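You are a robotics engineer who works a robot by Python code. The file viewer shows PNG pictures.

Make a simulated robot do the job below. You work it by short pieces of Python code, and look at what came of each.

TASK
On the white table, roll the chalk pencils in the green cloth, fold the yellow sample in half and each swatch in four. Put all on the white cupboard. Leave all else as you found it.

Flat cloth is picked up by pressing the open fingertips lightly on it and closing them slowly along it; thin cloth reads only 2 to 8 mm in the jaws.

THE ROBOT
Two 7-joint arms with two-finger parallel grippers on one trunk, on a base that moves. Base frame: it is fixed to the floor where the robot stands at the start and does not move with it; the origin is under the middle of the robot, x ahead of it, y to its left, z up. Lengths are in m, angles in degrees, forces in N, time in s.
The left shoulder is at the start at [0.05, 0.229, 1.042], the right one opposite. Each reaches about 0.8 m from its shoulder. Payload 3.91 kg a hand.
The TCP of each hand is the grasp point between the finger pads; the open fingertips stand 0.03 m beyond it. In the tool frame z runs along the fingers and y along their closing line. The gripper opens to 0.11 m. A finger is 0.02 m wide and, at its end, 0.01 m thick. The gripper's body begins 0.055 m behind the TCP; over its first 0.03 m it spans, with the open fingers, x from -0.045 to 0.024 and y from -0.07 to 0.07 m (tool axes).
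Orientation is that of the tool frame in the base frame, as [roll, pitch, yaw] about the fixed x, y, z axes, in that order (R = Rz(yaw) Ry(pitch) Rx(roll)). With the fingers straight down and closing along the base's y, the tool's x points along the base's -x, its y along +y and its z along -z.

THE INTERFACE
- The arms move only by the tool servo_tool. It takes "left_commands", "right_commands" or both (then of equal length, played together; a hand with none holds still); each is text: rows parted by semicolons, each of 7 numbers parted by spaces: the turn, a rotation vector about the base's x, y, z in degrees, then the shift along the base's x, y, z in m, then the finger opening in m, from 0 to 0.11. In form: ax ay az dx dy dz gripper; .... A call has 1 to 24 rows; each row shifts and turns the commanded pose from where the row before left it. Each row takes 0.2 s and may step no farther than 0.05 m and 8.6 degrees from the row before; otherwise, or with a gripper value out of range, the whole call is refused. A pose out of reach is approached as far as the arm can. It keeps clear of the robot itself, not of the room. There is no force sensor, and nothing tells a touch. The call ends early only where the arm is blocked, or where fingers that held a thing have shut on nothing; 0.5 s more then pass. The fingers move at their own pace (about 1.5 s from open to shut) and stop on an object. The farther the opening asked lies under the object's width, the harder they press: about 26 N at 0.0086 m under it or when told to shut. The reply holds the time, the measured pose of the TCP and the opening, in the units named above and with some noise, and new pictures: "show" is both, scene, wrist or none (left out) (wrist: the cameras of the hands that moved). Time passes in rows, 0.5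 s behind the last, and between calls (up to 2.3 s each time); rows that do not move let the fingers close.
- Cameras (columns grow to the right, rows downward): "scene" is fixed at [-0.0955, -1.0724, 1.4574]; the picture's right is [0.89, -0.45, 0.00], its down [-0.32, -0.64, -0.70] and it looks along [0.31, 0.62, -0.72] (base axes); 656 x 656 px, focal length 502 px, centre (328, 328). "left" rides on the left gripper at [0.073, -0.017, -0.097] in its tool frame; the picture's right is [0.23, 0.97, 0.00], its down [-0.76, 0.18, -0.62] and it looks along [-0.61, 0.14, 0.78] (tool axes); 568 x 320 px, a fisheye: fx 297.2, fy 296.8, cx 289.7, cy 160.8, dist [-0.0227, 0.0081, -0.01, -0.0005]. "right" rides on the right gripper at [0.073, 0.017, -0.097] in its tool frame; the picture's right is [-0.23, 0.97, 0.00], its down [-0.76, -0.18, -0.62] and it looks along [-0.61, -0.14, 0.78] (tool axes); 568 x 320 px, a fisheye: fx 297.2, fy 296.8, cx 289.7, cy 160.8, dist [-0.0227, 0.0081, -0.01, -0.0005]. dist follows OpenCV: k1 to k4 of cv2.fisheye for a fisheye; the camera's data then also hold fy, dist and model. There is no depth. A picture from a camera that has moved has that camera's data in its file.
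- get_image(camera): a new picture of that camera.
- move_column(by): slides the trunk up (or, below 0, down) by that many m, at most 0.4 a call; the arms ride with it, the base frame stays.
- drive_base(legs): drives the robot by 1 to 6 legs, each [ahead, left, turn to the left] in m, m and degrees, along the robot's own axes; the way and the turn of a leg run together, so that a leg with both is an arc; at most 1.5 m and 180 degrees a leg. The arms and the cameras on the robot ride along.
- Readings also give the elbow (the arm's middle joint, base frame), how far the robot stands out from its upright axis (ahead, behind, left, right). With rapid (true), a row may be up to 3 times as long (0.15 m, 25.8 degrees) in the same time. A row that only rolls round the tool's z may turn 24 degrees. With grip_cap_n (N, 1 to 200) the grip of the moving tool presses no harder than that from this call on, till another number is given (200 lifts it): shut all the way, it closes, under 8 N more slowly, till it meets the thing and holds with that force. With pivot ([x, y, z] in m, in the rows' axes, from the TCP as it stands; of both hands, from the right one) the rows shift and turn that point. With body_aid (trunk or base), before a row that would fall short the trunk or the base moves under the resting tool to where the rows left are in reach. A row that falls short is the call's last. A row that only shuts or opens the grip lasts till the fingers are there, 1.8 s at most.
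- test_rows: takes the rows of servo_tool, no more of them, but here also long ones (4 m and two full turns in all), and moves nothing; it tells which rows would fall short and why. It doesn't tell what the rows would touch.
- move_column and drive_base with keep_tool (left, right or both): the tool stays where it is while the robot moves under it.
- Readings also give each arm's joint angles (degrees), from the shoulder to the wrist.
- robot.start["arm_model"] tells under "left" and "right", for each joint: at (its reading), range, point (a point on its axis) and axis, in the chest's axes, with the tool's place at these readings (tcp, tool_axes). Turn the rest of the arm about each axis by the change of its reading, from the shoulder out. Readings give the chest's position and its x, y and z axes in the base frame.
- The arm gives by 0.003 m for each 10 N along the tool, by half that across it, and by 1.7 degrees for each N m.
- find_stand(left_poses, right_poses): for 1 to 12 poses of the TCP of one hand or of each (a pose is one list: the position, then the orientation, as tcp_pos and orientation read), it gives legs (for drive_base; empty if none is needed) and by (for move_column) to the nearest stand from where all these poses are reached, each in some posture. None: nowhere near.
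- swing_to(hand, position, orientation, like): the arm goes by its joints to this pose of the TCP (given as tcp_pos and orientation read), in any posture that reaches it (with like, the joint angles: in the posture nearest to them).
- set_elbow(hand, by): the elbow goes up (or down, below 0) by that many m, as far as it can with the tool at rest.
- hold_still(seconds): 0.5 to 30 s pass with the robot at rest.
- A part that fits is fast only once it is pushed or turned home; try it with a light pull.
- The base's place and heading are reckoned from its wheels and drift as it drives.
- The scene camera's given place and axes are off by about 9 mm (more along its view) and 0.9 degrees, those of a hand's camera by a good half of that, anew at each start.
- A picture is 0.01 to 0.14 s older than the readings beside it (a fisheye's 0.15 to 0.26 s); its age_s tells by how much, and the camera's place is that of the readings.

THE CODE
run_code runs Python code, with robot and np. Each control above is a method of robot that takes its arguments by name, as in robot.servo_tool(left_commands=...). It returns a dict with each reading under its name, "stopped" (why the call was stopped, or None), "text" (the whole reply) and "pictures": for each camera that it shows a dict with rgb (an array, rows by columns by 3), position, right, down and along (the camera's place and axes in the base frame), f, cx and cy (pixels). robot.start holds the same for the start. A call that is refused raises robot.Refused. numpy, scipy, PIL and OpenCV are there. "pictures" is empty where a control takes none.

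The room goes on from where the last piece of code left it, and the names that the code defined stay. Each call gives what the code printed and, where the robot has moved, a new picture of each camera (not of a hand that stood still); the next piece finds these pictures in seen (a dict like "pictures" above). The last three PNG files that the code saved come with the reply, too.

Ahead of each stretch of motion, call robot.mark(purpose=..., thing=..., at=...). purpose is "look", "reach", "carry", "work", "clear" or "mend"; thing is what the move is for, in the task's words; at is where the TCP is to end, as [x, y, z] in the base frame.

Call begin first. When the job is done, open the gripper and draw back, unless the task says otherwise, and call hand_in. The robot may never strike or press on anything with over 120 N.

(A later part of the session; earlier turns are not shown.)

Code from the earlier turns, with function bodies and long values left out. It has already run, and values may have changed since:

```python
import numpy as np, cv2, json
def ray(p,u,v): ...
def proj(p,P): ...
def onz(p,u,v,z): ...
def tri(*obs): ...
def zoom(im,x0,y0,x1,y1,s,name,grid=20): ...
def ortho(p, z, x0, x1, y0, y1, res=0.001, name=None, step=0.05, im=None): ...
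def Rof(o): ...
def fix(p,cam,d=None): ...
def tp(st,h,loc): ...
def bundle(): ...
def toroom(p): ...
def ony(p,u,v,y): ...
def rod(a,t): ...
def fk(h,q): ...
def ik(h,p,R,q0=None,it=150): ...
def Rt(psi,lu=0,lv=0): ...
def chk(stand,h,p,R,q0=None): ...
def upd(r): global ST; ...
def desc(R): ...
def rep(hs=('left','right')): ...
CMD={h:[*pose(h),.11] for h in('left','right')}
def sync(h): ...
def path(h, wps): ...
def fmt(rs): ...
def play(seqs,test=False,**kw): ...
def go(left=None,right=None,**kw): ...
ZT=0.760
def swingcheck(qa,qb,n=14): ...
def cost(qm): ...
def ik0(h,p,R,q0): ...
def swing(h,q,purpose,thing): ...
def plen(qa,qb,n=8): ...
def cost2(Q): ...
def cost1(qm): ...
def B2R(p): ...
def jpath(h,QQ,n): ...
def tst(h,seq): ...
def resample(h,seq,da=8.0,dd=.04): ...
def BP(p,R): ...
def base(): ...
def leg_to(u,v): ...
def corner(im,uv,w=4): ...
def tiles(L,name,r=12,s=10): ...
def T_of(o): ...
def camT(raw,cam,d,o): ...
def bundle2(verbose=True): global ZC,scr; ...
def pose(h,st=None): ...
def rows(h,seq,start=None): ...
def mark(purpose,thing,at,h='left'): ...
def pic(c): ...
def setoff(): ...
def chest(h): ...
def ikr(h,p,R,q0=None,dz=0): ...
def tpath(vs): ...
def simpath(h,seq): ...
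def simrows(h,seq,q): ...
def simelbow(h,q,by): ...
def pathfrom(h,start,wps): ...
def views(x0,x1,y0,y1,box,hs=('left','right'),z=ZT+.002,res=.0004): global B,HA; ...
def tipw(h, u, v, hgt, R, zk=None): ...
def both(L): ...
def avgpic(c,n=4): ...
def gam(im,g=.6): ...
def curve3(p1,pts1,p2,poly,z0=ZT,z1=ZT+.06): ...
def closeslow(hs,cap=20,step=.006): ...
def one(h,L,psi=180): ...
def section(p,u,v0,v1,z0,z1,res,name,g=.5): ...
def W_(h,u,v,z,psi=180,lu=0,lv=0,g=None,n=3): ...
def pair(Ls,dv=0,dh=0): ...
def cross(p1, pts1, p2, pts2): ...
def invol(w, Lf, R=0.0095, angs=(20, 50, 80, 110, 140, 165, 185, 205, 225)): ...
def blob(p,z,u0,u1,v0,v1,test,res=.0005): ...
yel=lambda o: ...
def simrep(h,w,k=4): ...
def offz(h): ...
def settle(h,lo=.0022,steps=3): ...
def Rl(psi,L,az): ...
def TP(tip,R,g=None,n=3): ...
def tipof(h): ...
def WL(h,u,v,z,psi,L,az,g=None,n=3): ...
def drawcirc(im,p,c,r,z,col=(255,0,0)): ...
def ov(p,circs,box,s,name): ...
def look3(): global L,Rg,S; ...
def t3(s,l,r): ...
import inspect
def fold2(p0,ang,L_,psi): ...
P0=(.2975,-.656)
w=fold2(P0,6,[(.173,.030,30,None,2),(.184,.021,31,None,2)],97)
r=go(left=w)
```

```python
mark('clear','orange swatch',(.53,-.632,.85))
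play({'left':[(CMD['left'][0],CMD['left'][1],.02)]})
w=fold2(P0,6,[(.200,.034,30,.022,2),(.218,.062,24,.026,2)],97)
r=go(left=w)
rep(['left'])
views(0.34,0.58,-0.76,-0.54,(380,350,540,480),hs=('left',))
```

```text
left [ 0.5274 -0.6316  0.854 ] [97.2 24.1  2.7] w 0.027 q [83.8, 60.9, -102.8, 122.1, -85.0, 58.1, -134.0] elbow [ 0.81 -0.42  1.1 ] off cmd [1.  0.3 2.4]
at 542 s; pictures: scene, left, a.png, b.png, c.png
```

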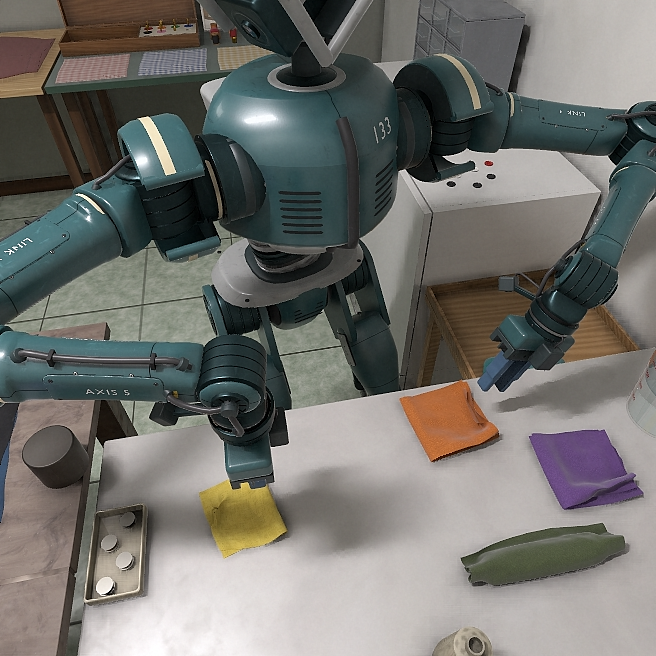

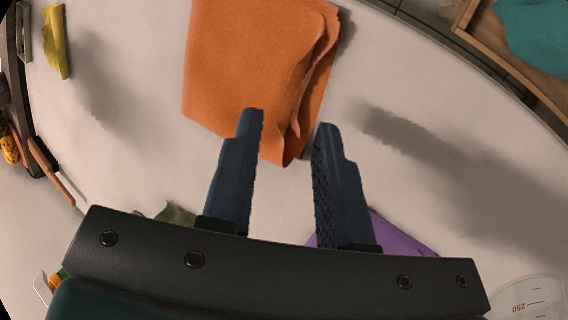

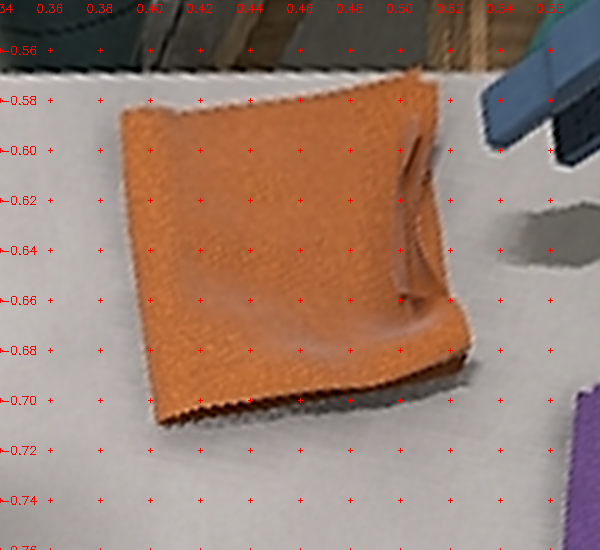

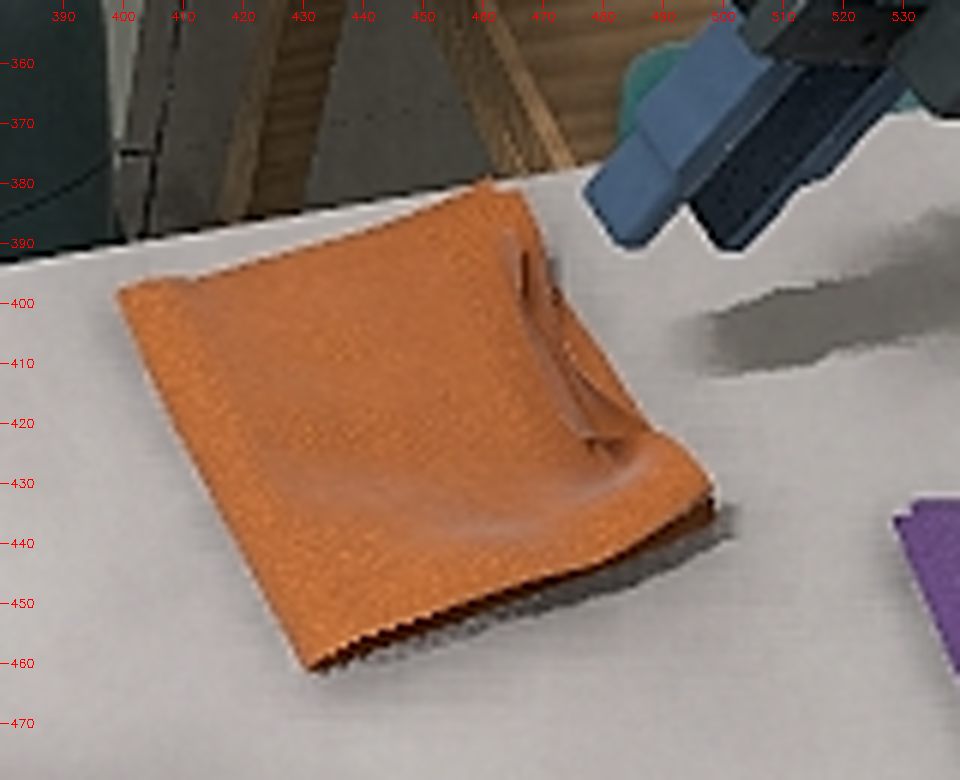

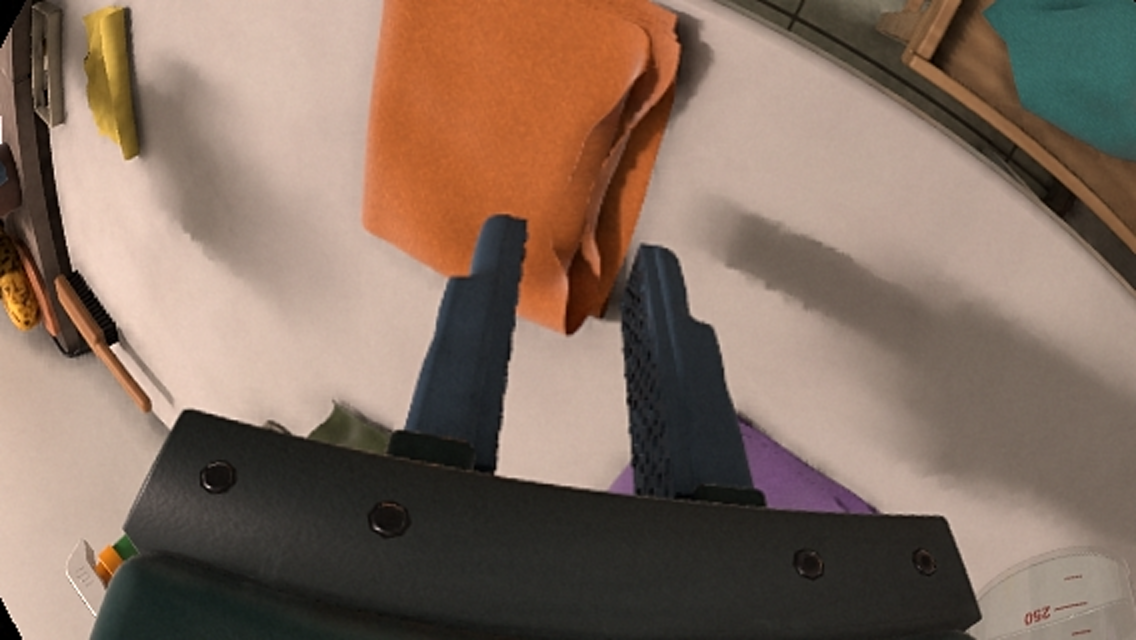

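```python
w=[W_('left',.492,-.637,.052,140,12,1,.026,6),W_('left',.468,-.640,.026,178,2,0,.026,5),W_('left',.470,-.640,.013,186,0,0,.026,2),W_('left',.502,-.6365,.009,186,0,0,.026,4),W_('left',.503,-.6365,.0002,186,0,0,.026,3)]
simrep('left',w,4);r=go(left=w,test=True)
if 'every row' in r['text']:
    mark('work','orange swatch',(.503,-.6365,.795))
    r=go(left=w)
    rep(['left'])
    views(0.36,0.72,-0.76,-0.54,(380,350,640,500),hs=('left',))
```

```text
left [  84.   60. -104.  123.  -88.   59. -124.] 0.0 [ 0.8  -0.41  1.1 ]
left [  86.   52. -105.  124.  -96.   64.  -82.] 0.0 [ 0.78 -0.45  1.1 ]
left [  85.   41. -106.  123. -103.   70.  -41.] 0.0 [ 0.75 -0.5   1.1 ]
left [  82.   35. -107.  120. -107.   75.  -14.] 0.0 [ 0.73 -0.53  1.08]
left [  82.   41. -108.  120. -108.   73.  -18.] 0.0 [ 0.75 -0.5   1.08]
left [  81.   41. -109.  120. -109.   72.  -19.] 0.0 [ 0.75 -0.5   1.08]
every row is in reach
left [ 0.5041 -0.6364  0.7955] [-173.7   -0.1    0.1] w 0.0258 q [82.6, 40.9, -110.2, 120.0, -108.2, 71.6, -18.1] elbow [ 0.76 -0.51  1.08] off cmd [1.1 0.1 3.1]
at 547 s; pictures: scene, left, a.png, b.png, c.png
```

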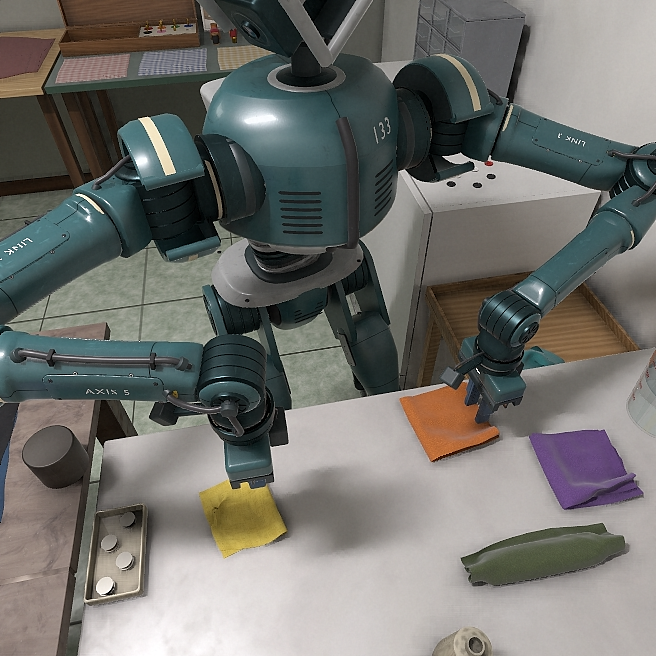

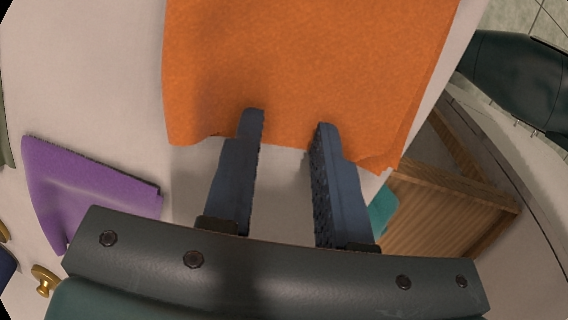

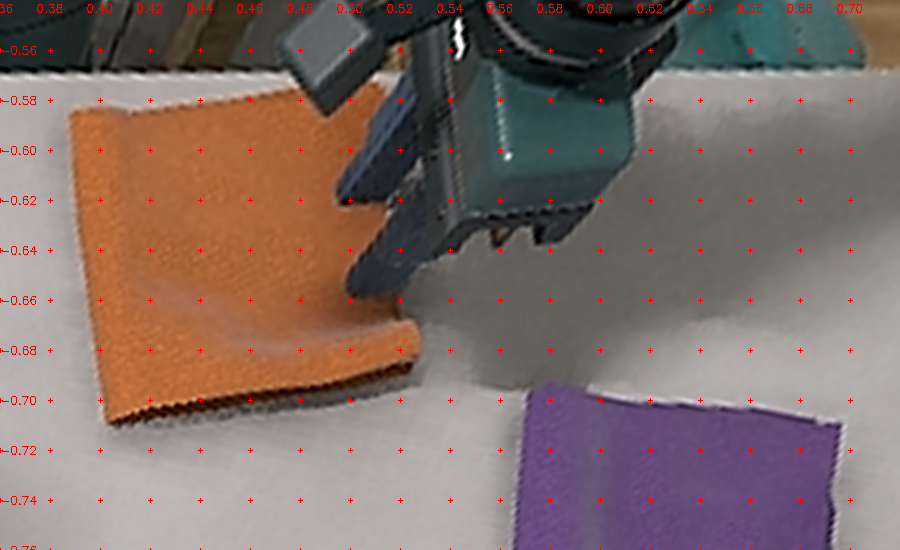

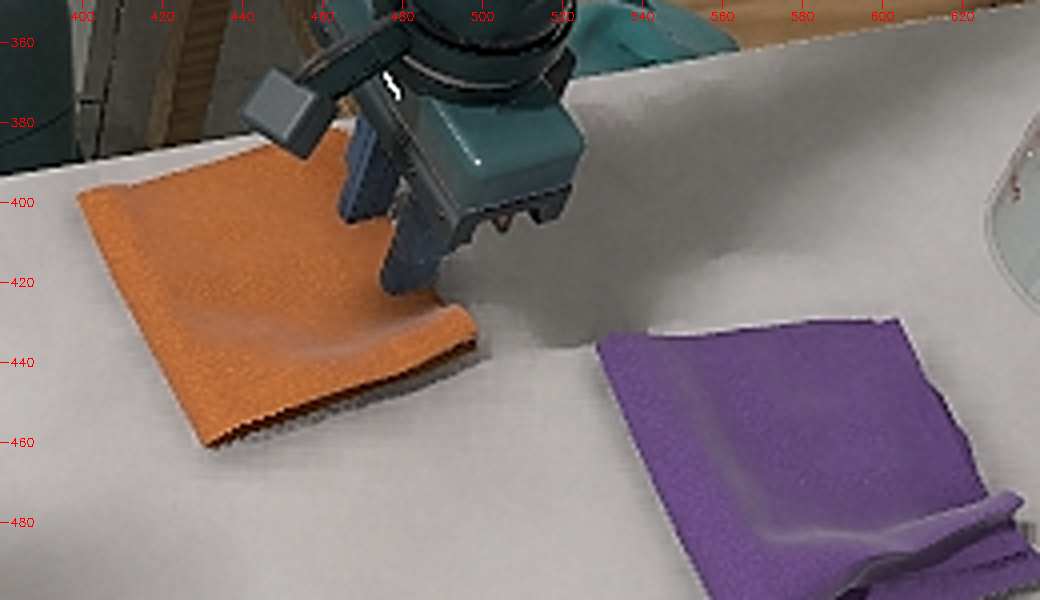

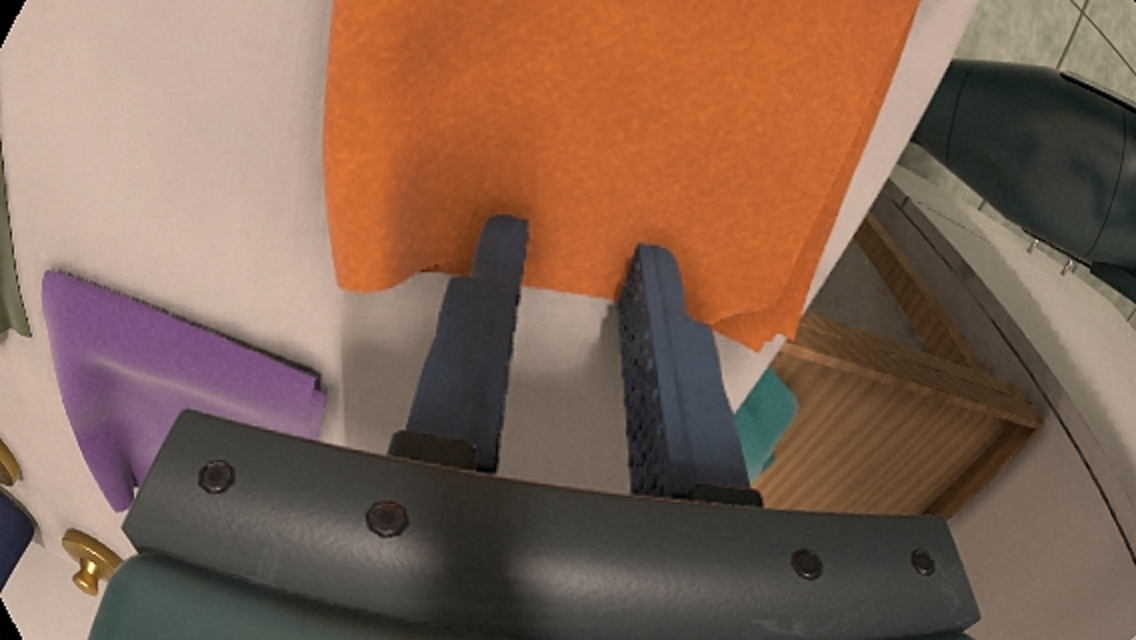

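```python
w=[W_('left',.515,-.6345,-.0006,184,0,0,None,2),W_('left',.565,-.630,-.0006,176,0,0,None,4),W_('left',.62,-.633,-.0006,174,0,0,None,4),W_('left',.668,-.638,-.0006,174,0,0,None,4)]
simrep('left',w,4);r=go(left=w,test=True)
if 'every row' in r['text']:
    mark('carry','orange swatch',(.668,-.638,.795))
    r=go(left=w)
    rep(['left'])
    views(0.46,0.82,-0.84,-0.54,(440,330,656,530),hs=('left',))
```

```text
left [  82.   41. -111.  120. -108.   71.  -20.] 0.0 [ 0.75 -0.5   1.09]
left [  84.   49. -113.  120. -108.   69.  -34.] 0.0 [ 0.78 -0.47  1.09]
left [  86.   56. -114.  117. -105.   67.  -49.] 0.0 [ 0.79 -0.43  1.1 ]
left [  87.   62. -114.  111. -102.   66.  -61.] 0.0 [ 0.8  -0.4   1.11]
left [  87.   62. -114.  110. -101.   66.  -63.] 0.0 [ 0.8  -0.4   1.11]
every row is in reach
left [ 0.6682 -0.6383  0.7958] [174.3   0.3   0.3] w 0.0258 q [87.7, 62.6, -113.8, 110.5, -100.6, 65.9, -62.7] elbow [ 0.81 -0.41  1.11] off cmd [ 0.2 -0.3  4.2]
at 550 s; pictures: scene, left, a.png, b.png, c.png
```

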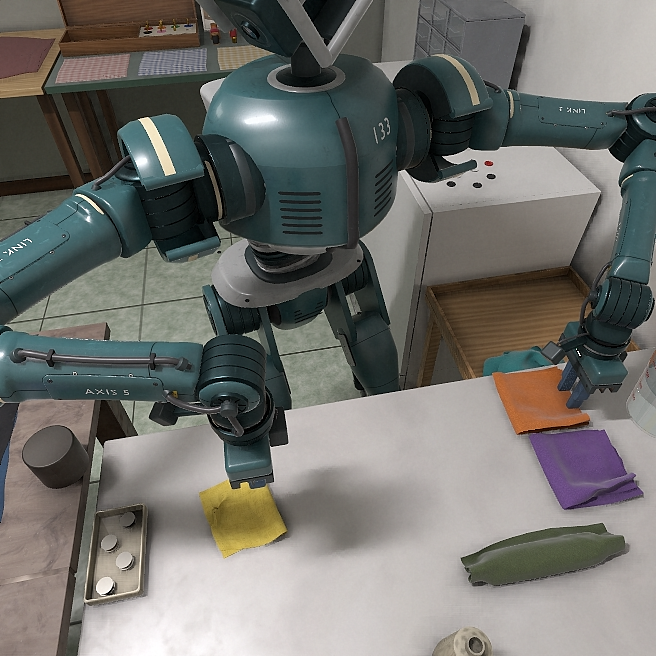

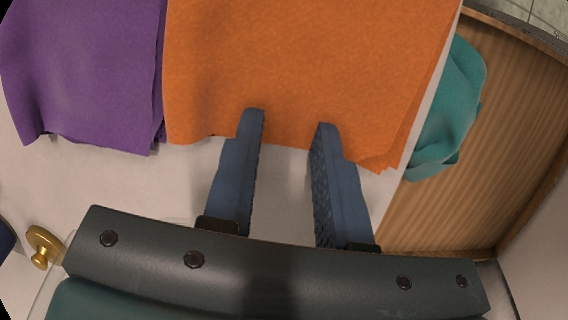

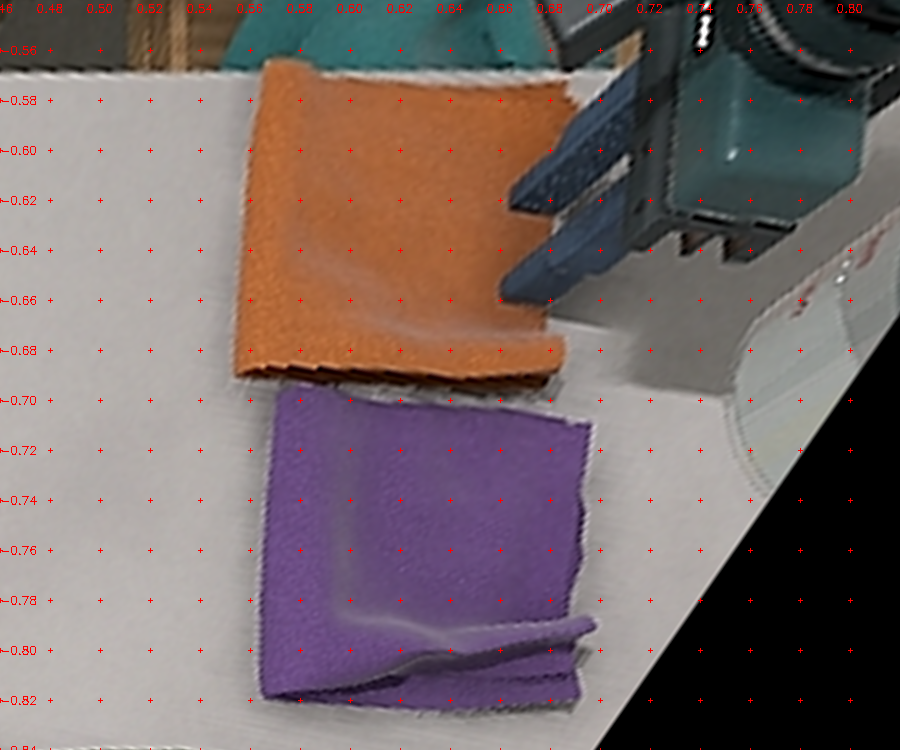

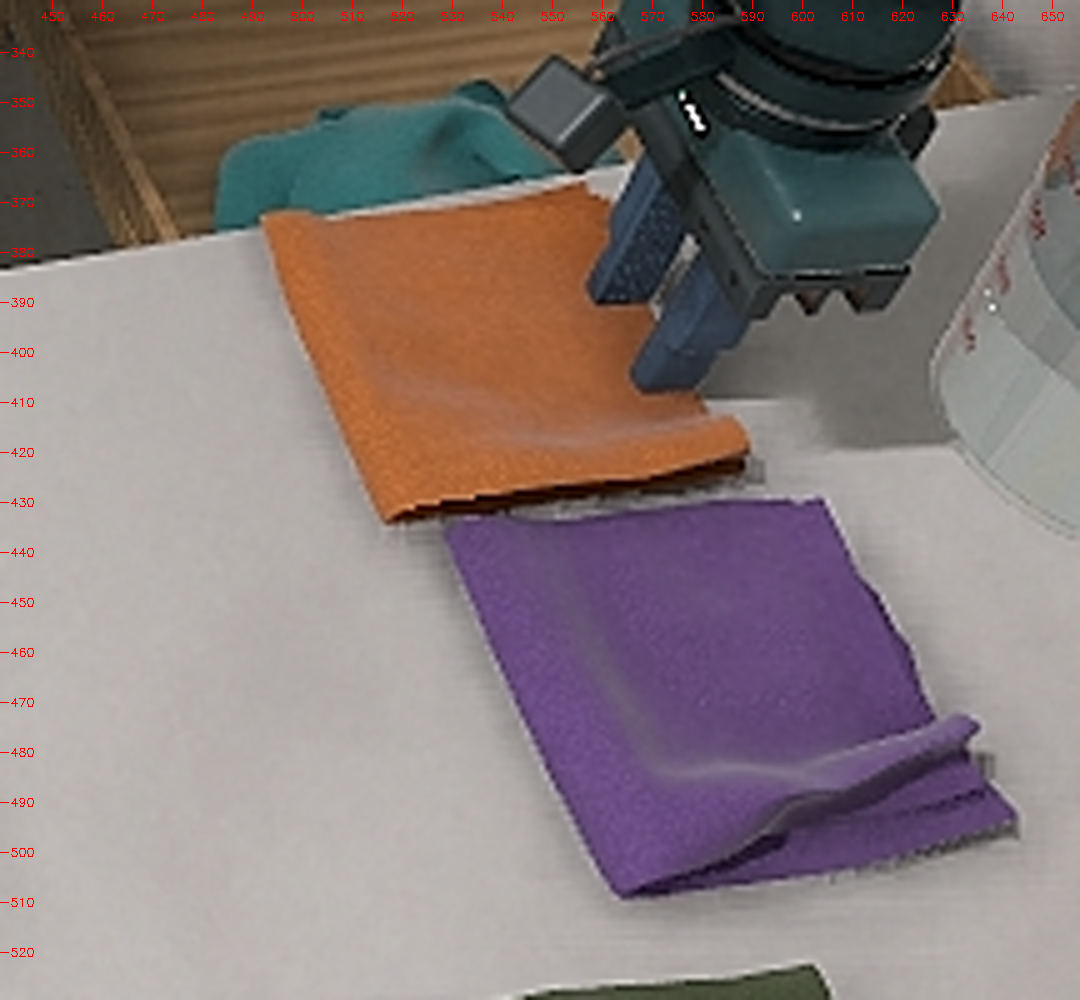

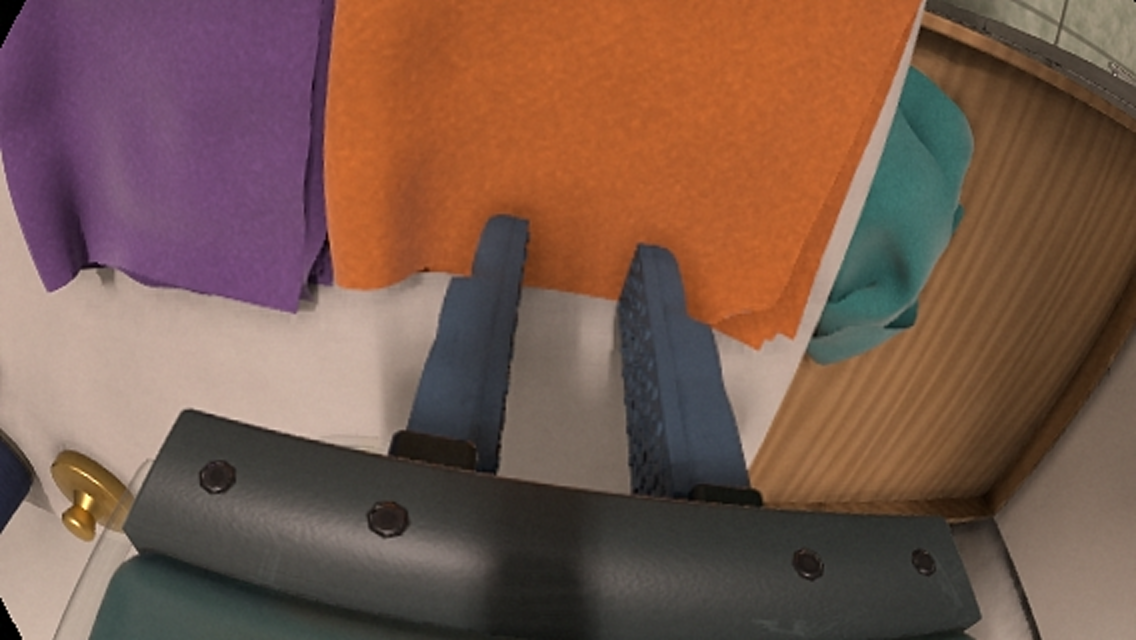

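```python
w=[W_('left',.668,-.636,.025,174,0,0,None,2),W_('left',.668,-.59,.06,180,0,0,None,3),W_('left',.69,-.50,.055,188,0,0,.024,4),W_('left',.765,-.45,0,192,0,0,.023,4),W_('left',.785,-.45,-.04,192,0,0,.023,2)]
simrep('left',w,4);r=go(left=w,test=True)
if 'every row' in r['text']:
    mark('reach','teal swatch',(.785,-.45,.752))
    r=go(left=w)
    rep(['left'])
    L=avgpic('left',4)
    ortho(L,.623,.58,.88,-.60,-.36,.0003,'a.png',.02,im=gam(L['rgb'],.6))
    zoom(gam(L['rgb'],.6),0,0,568,320,2,'b.png',40)
```

```text
left [  88.   63. -114.  111. -100.   67.  -63.] 0.0 [ 0.8  -0.4   1.11]
left [  95.   74. -112.  124.  -99.   75.  -57.] 0.0 [ 0.81 -0.34  1.13]
left [  94.   94. -114.  135. -105.   76.  -57.] 0.0 [ 0.8  -0.23  1.12]
left [  90.  104. -120.  123. -108.   65.  -72.] 0.0 [ 0.77 -0.18  1.11]
left [  88.   99. -126.  115. -108.   56.  -74.] 0.0 [ 0.79 -0.2   1.11]
every row is in reach
left [ 0.7866 -0.4494  0.7542] [-167.8   -0.2    0.2] w 0.0228 q [85.5, 99.3, -123.0, 115.7, -107.9, 56.4, -73.5] elbow [ 0.8  -0.21  1.11] off cmd [1.6 0.6 2. ]
at 553 s; pictures: scene, left, a.png, b.png
```

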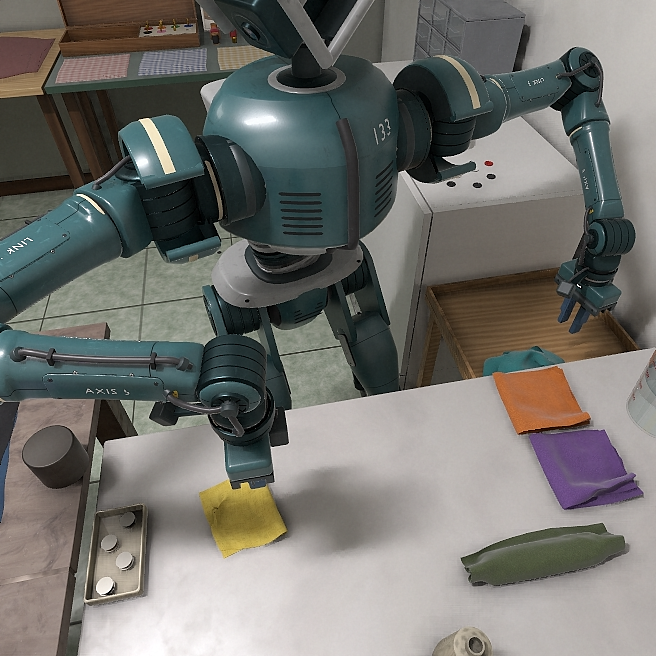

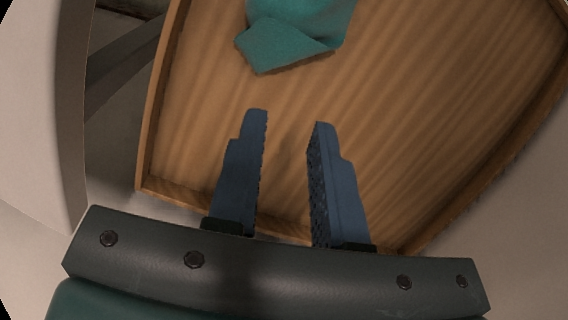

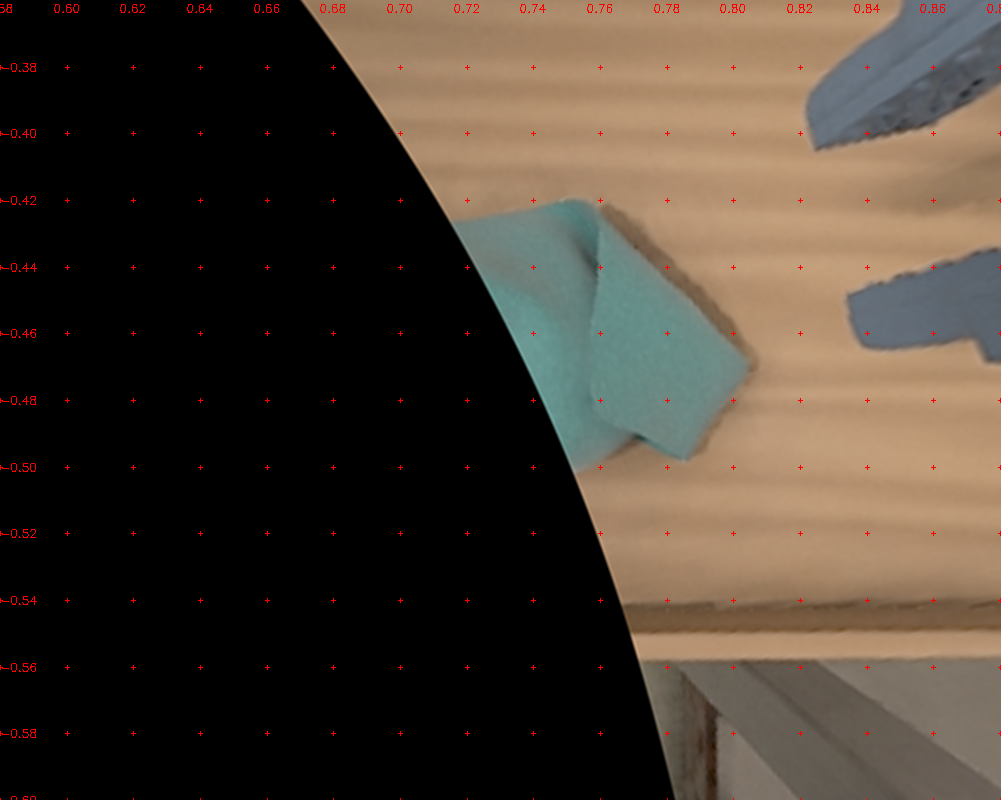

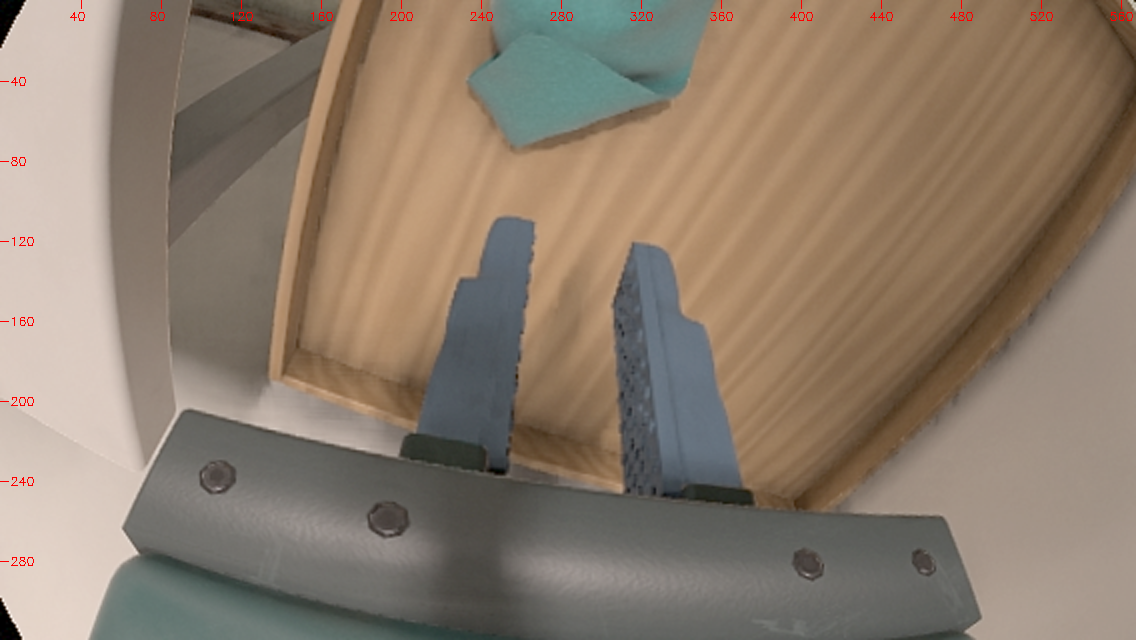

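```python
L=avgpic('left',10);LT1=L
def stretch(im):
    a=im.astype(float);lo=np.percentile(a,1);hi=np.percentile(a,99.5);return np.clip((a-lo)/(hi-lo)*255,0,255).astype(np.uint8)
g=L['rgb'][...,1].astype(float)+L['rgb'][...,2]
sub=g[0:90,220:370];lo,hi=sub.min(),sub.max()
G=np.clip((g-lo)/(hi-lo)*255,0,255).astype(np.uint8)
zoom(np.dstack([G]*3),220,0,370,90,8,'a.png',10)
zoom(gam(L['rgb'],.7),220,0,370,90,8,'b.png',10)
zoom(gam(HA['left']['rgb'],.7),390,20,510,200,6,'c.png',10)
```

```text
at 553 s; pictures: a.png, b.png, c.png
```

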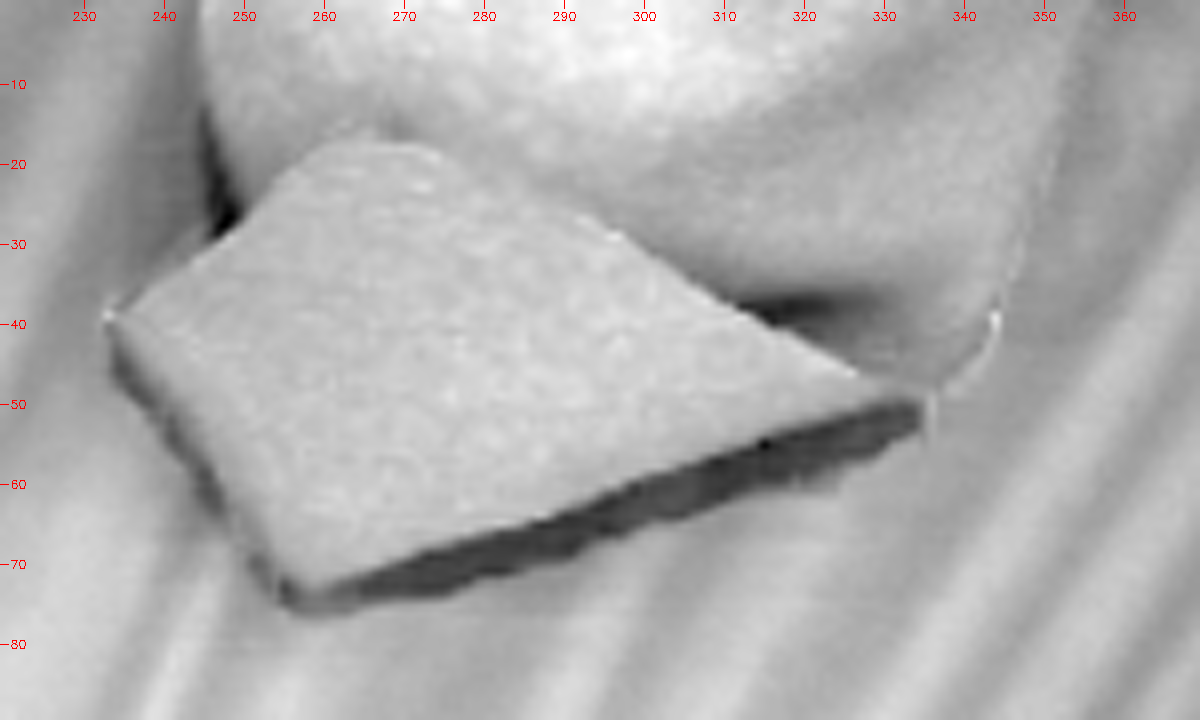

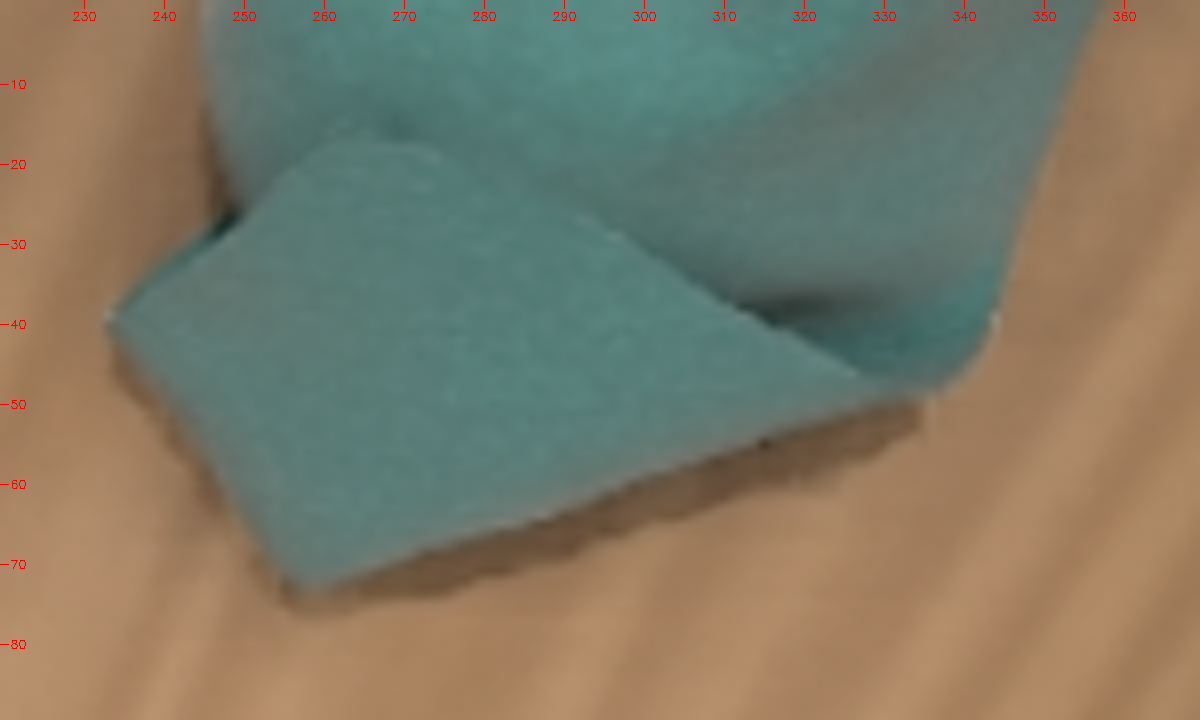

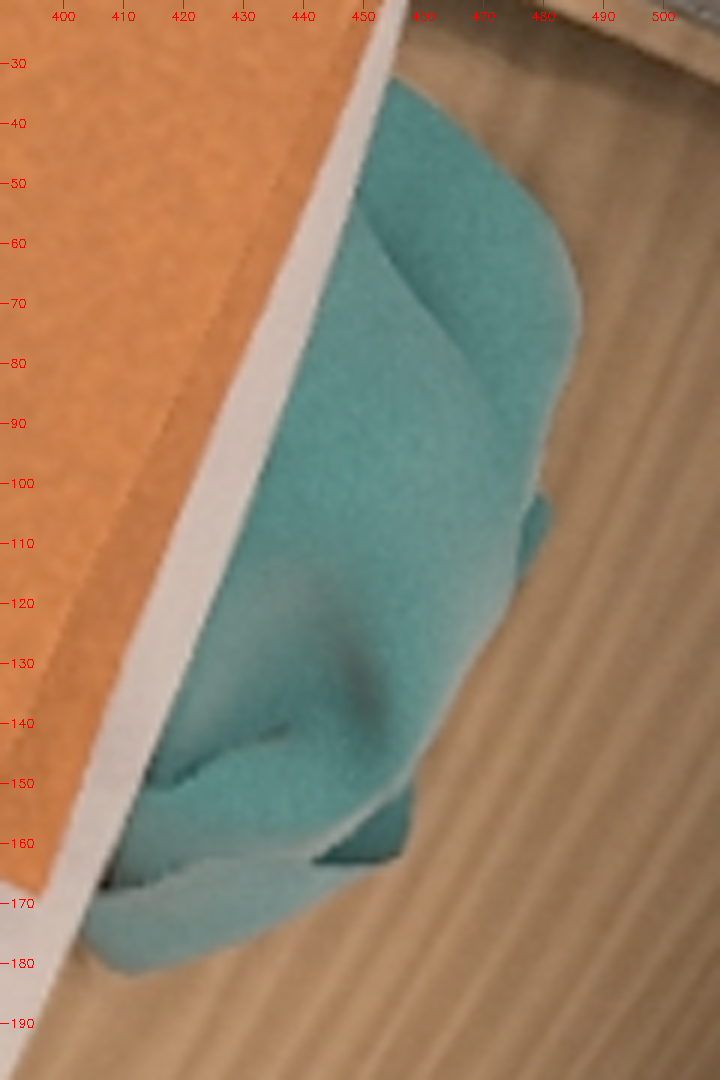

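```python
w=[W_('left',.765,-.465,-.055,200,0,0,.023,2),W_('left',.745,-.478,-.070,208,0,0,.023,2)]
r=go(left=w,test=True)
if 'every row' in r['text']:
    mark('reach','teal swatch',(.745,-.478,.722))
    r=go(left=w)
    rep(['left'])
    L=avgpic('left',10);LT2=L
    zoom(gam(L['rgb'],.65),180,0,420,200,5,'a.png',10)
```

```text
every row is in reach
left [ 0.7467 -0.4785  0.7246] [-152.    -0.1   -0. ] w 0.0228 q [82.0, 88.5, -126.1, 116.2, -113.5, 51.5, -43.3] elbow [ 0.81 -0.27  1.11] off cmd [ 1.7 -0.5  2.4]
at 555 s; pictures: scene, left, a.png
```

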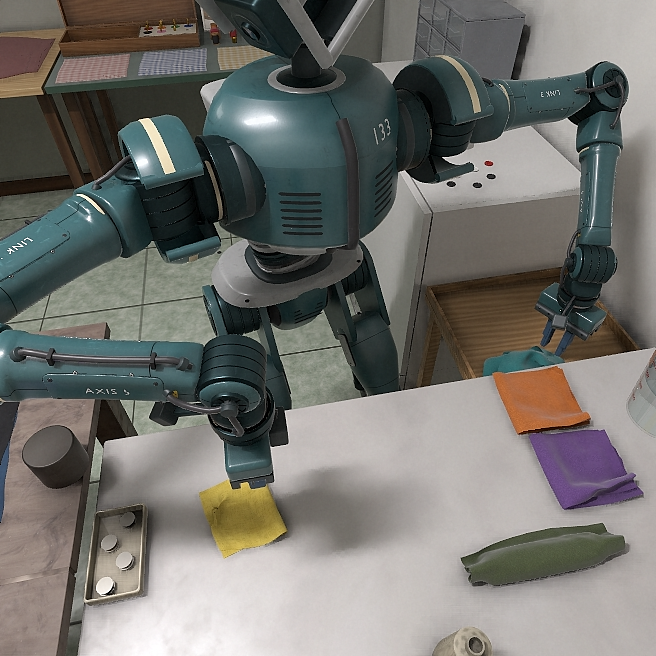

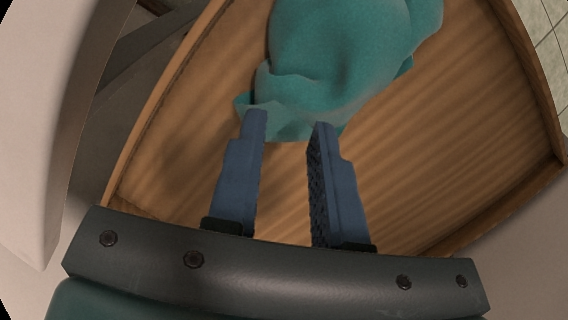

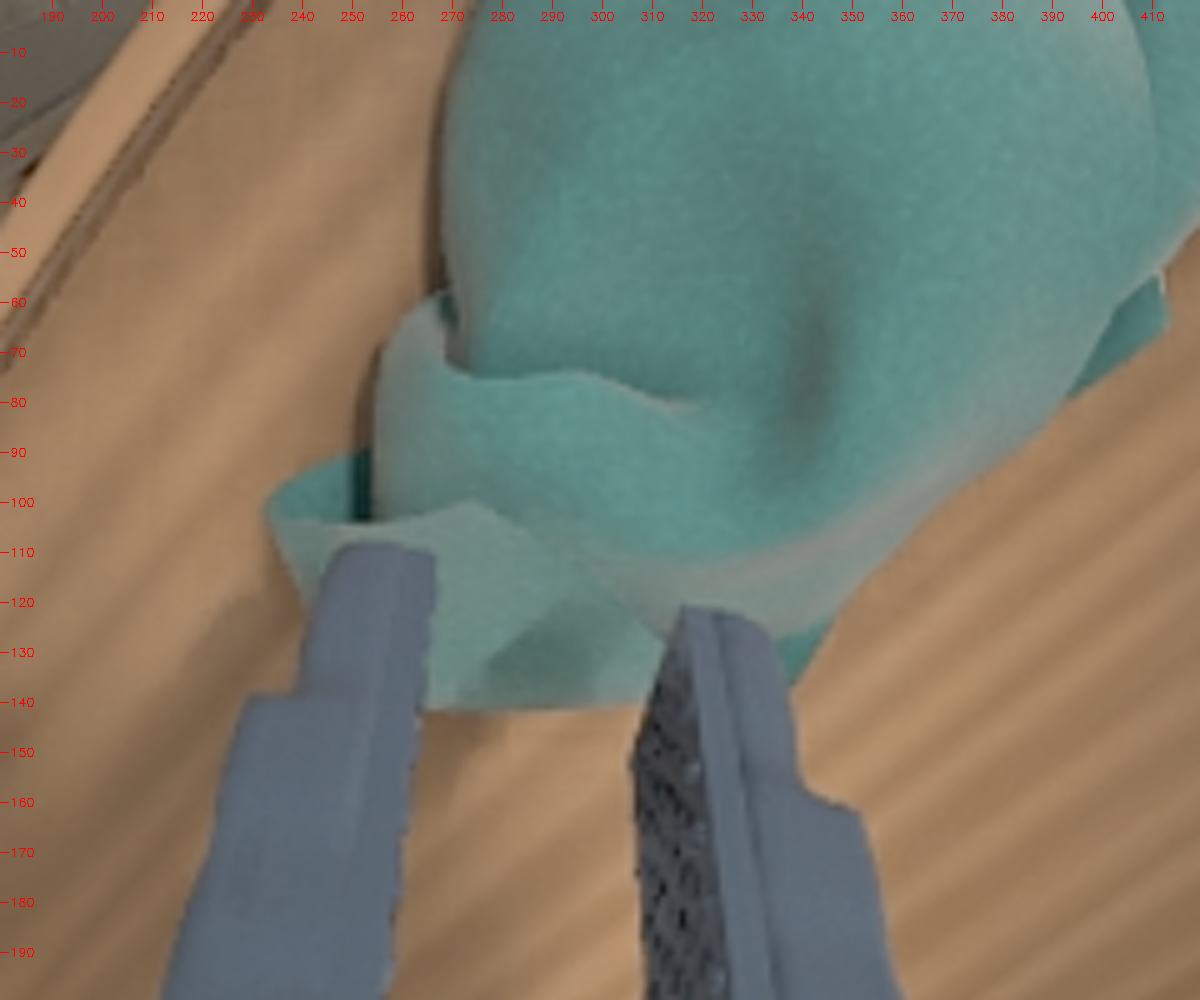

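```python
print('A',tri((LT1,233,39),(LT2,233,101)))
for x,y in[(259,18),(263,17),(267,18),(271,19),(275,19.5)]: print('D',x,tri((LT1,x,y),(LT2,274,100)))
print('A2',tri((LT1,250,26),(LT2,254,104)))
g=L['rgb'][...,1].astype(float)+L['rgb'][...,2]
c=L['rgb'].astype(float);rr=c[...,0]/(c[...,1]+1)
sub=rr[60:145,255:315];lo,hi=np.percentile(sub,1),np.percentile(sub,85)
G=np.clip((rr-lo)/(hi-lo)*255,0,255).astype(np.uint8)
zoom(np.dstack([G]*3),220,50,350,150,9,'a.png',10)
zoom(gam(L['rgb'],.65),220,50,350,150,9,'b.png',10)
S=avgpic('scene',6);zoom(S['rgb'],475,325,585,385,10,'c.png',5)
print(tipof('left'))
```

```text
A (array([ 0.7826, -0.498 ,  0.6322]), [0.00048582745858385615, 0.0004858274585841281])
D 259 (array([ 0.7524, -0.4849,  0.6613]), [0.0010381783537190374, 0.0010381783537189333])
D 263 (array([ 0.7523, -0.4836,  0.6587]), [0.00020083575541559345, 0.00020083575541562842])
D 267 (array([ 0.7538, -0.4815,  0.6533]), [0.001146642750939687, 0.0011466427509394977])
D 271 (array([ 0.7552, -0.4794,  0.6479]), [0.002151535023483276, 0.0021515350234833914])
D 275 (array([ 0.756 , -0.4774,  0.6438]), [0.0032929002702248166, 0.003292900270224358])
A2 (array([ 0.763 , -0.4897,  0.6554]), [0.001361245907443424, 0.0013612459074434072])
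[ 0.7468 -0.4784  0.6946]
at 555 s; pictures: a.png, b.png, c.png
```

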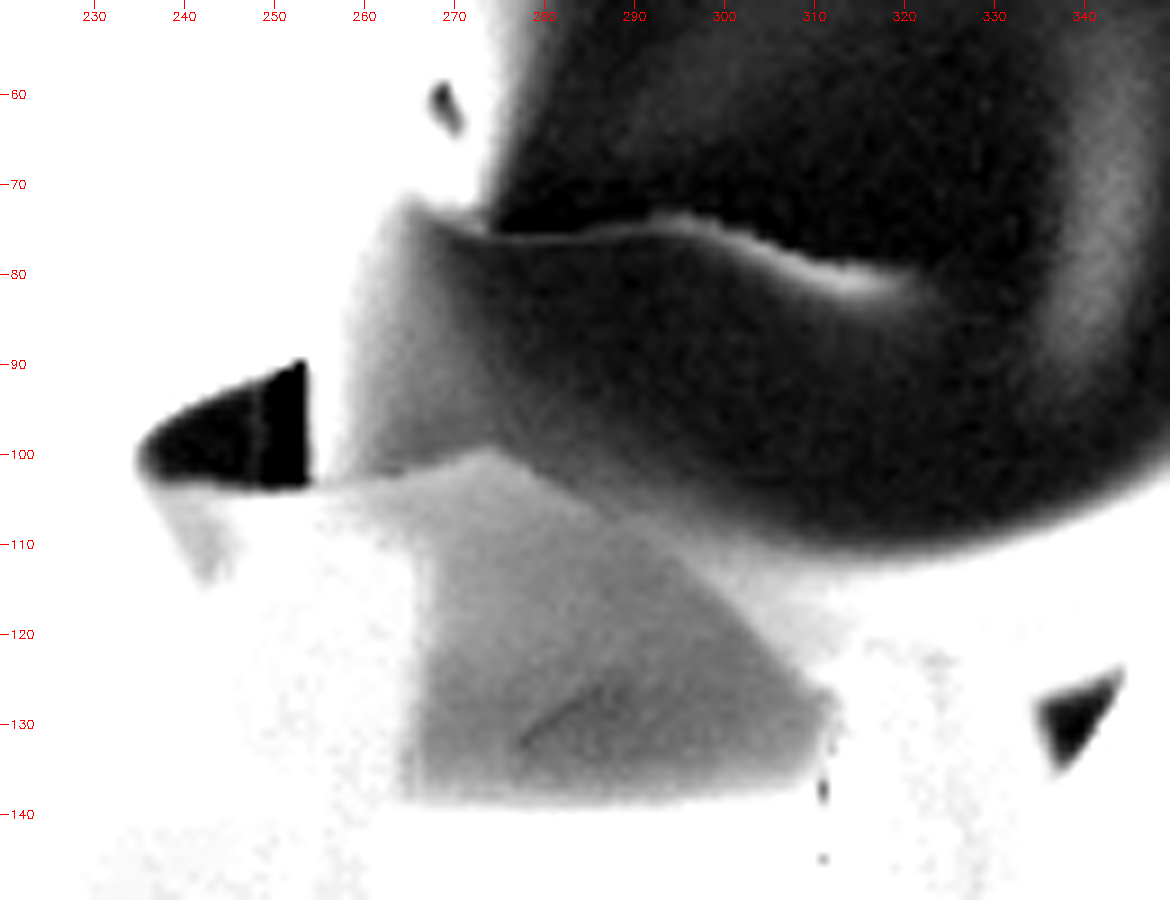

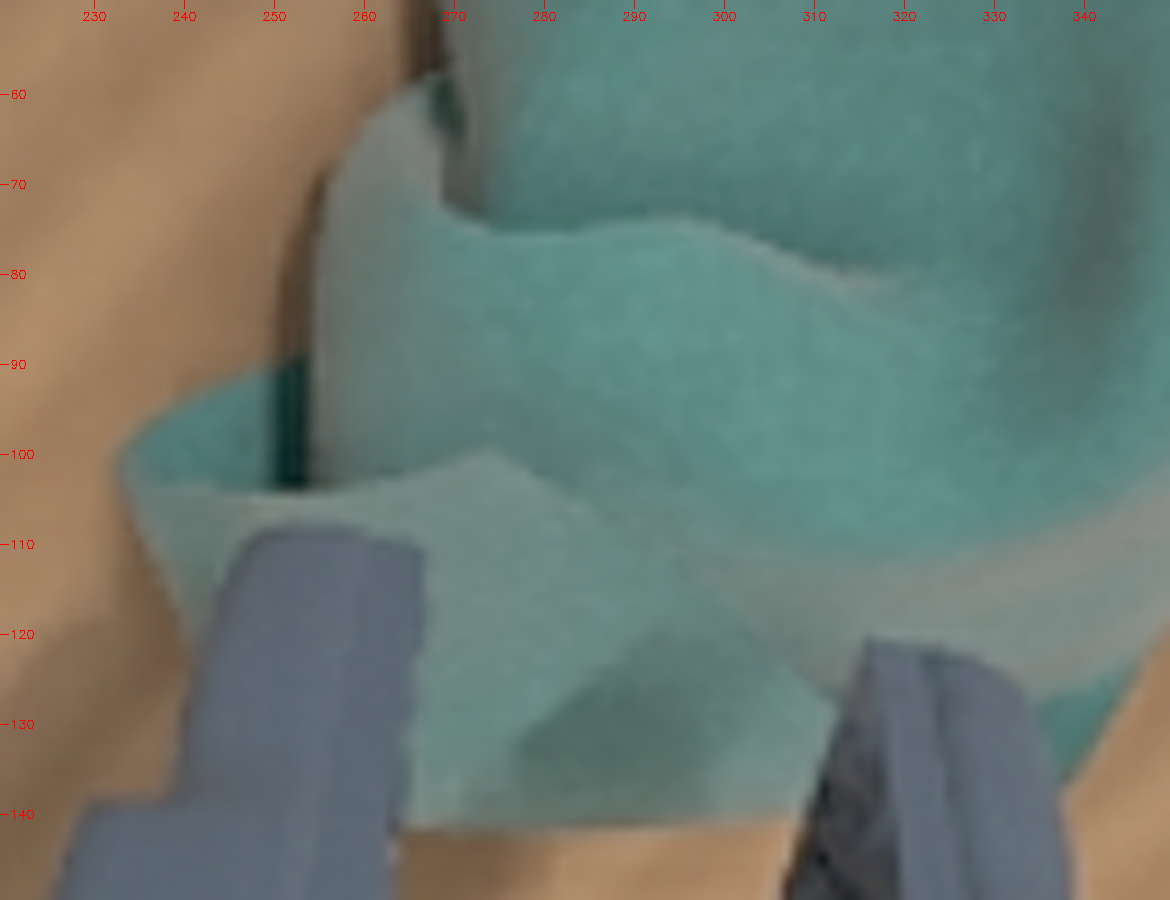

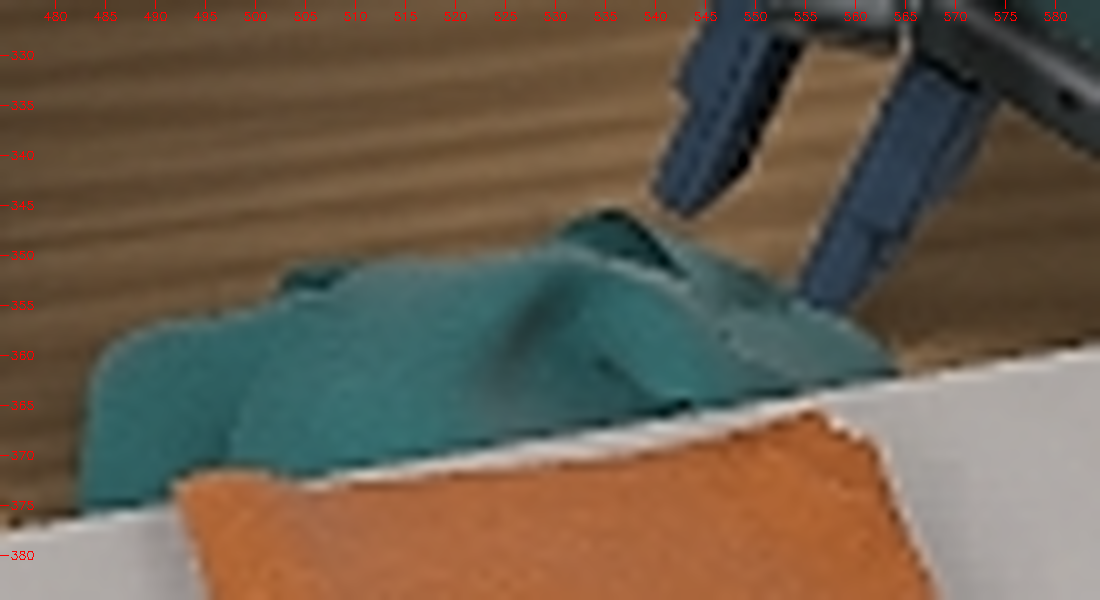

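```python
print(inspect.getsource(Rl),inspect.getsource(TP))
D=np.array([.7523,-.4836,.6587]);Rg1=Rl(105,25,195);print(np.round(Rg1,3))
BI=np.array([.0017,-.0003,.0024])
fin=D+.007*Rg1[:,1]+.016*Rg1[:,2]+.003*Rg1[:,0]-BI
hov=fin-.043*Rg1[:,2];print(fin,hov)
w=[TP((.745,-.476,.697),Rl(156,12,195),.021,7),TP(hov,Rg1,.020,7)]
simrep('left',w+[TP(fin,Rg1,None,3)],3);r=go(left=w+[TP(fin,Rg1,None,3)],test=True)
```

```text
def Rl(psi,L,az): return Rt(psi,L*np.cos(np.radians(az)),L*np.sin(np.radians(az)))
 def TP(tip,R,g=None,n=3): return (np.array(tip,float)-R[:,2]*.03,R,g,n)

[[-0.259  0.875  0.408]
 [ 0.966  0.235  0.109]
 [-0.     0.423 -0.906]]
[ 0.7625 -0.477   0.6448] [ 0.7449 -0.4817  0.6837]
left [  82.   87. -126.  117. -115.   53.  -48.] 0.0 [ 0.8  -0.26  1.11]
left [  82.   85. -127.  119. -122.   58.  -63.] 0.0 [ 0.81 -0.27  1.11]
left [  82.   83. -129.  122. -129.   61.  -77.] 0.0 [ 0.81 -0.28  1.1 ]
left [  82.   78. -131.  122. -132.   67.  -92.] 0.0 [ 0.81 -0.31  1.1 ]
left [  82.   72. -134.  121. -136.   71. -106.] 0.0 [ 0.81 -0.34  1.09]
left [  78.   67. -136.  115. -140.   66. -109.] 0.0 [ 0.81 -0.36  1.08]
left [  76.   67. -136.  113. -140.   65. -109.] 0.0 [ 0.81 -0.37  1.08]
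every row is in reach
at 555 s; pictures: scene
```

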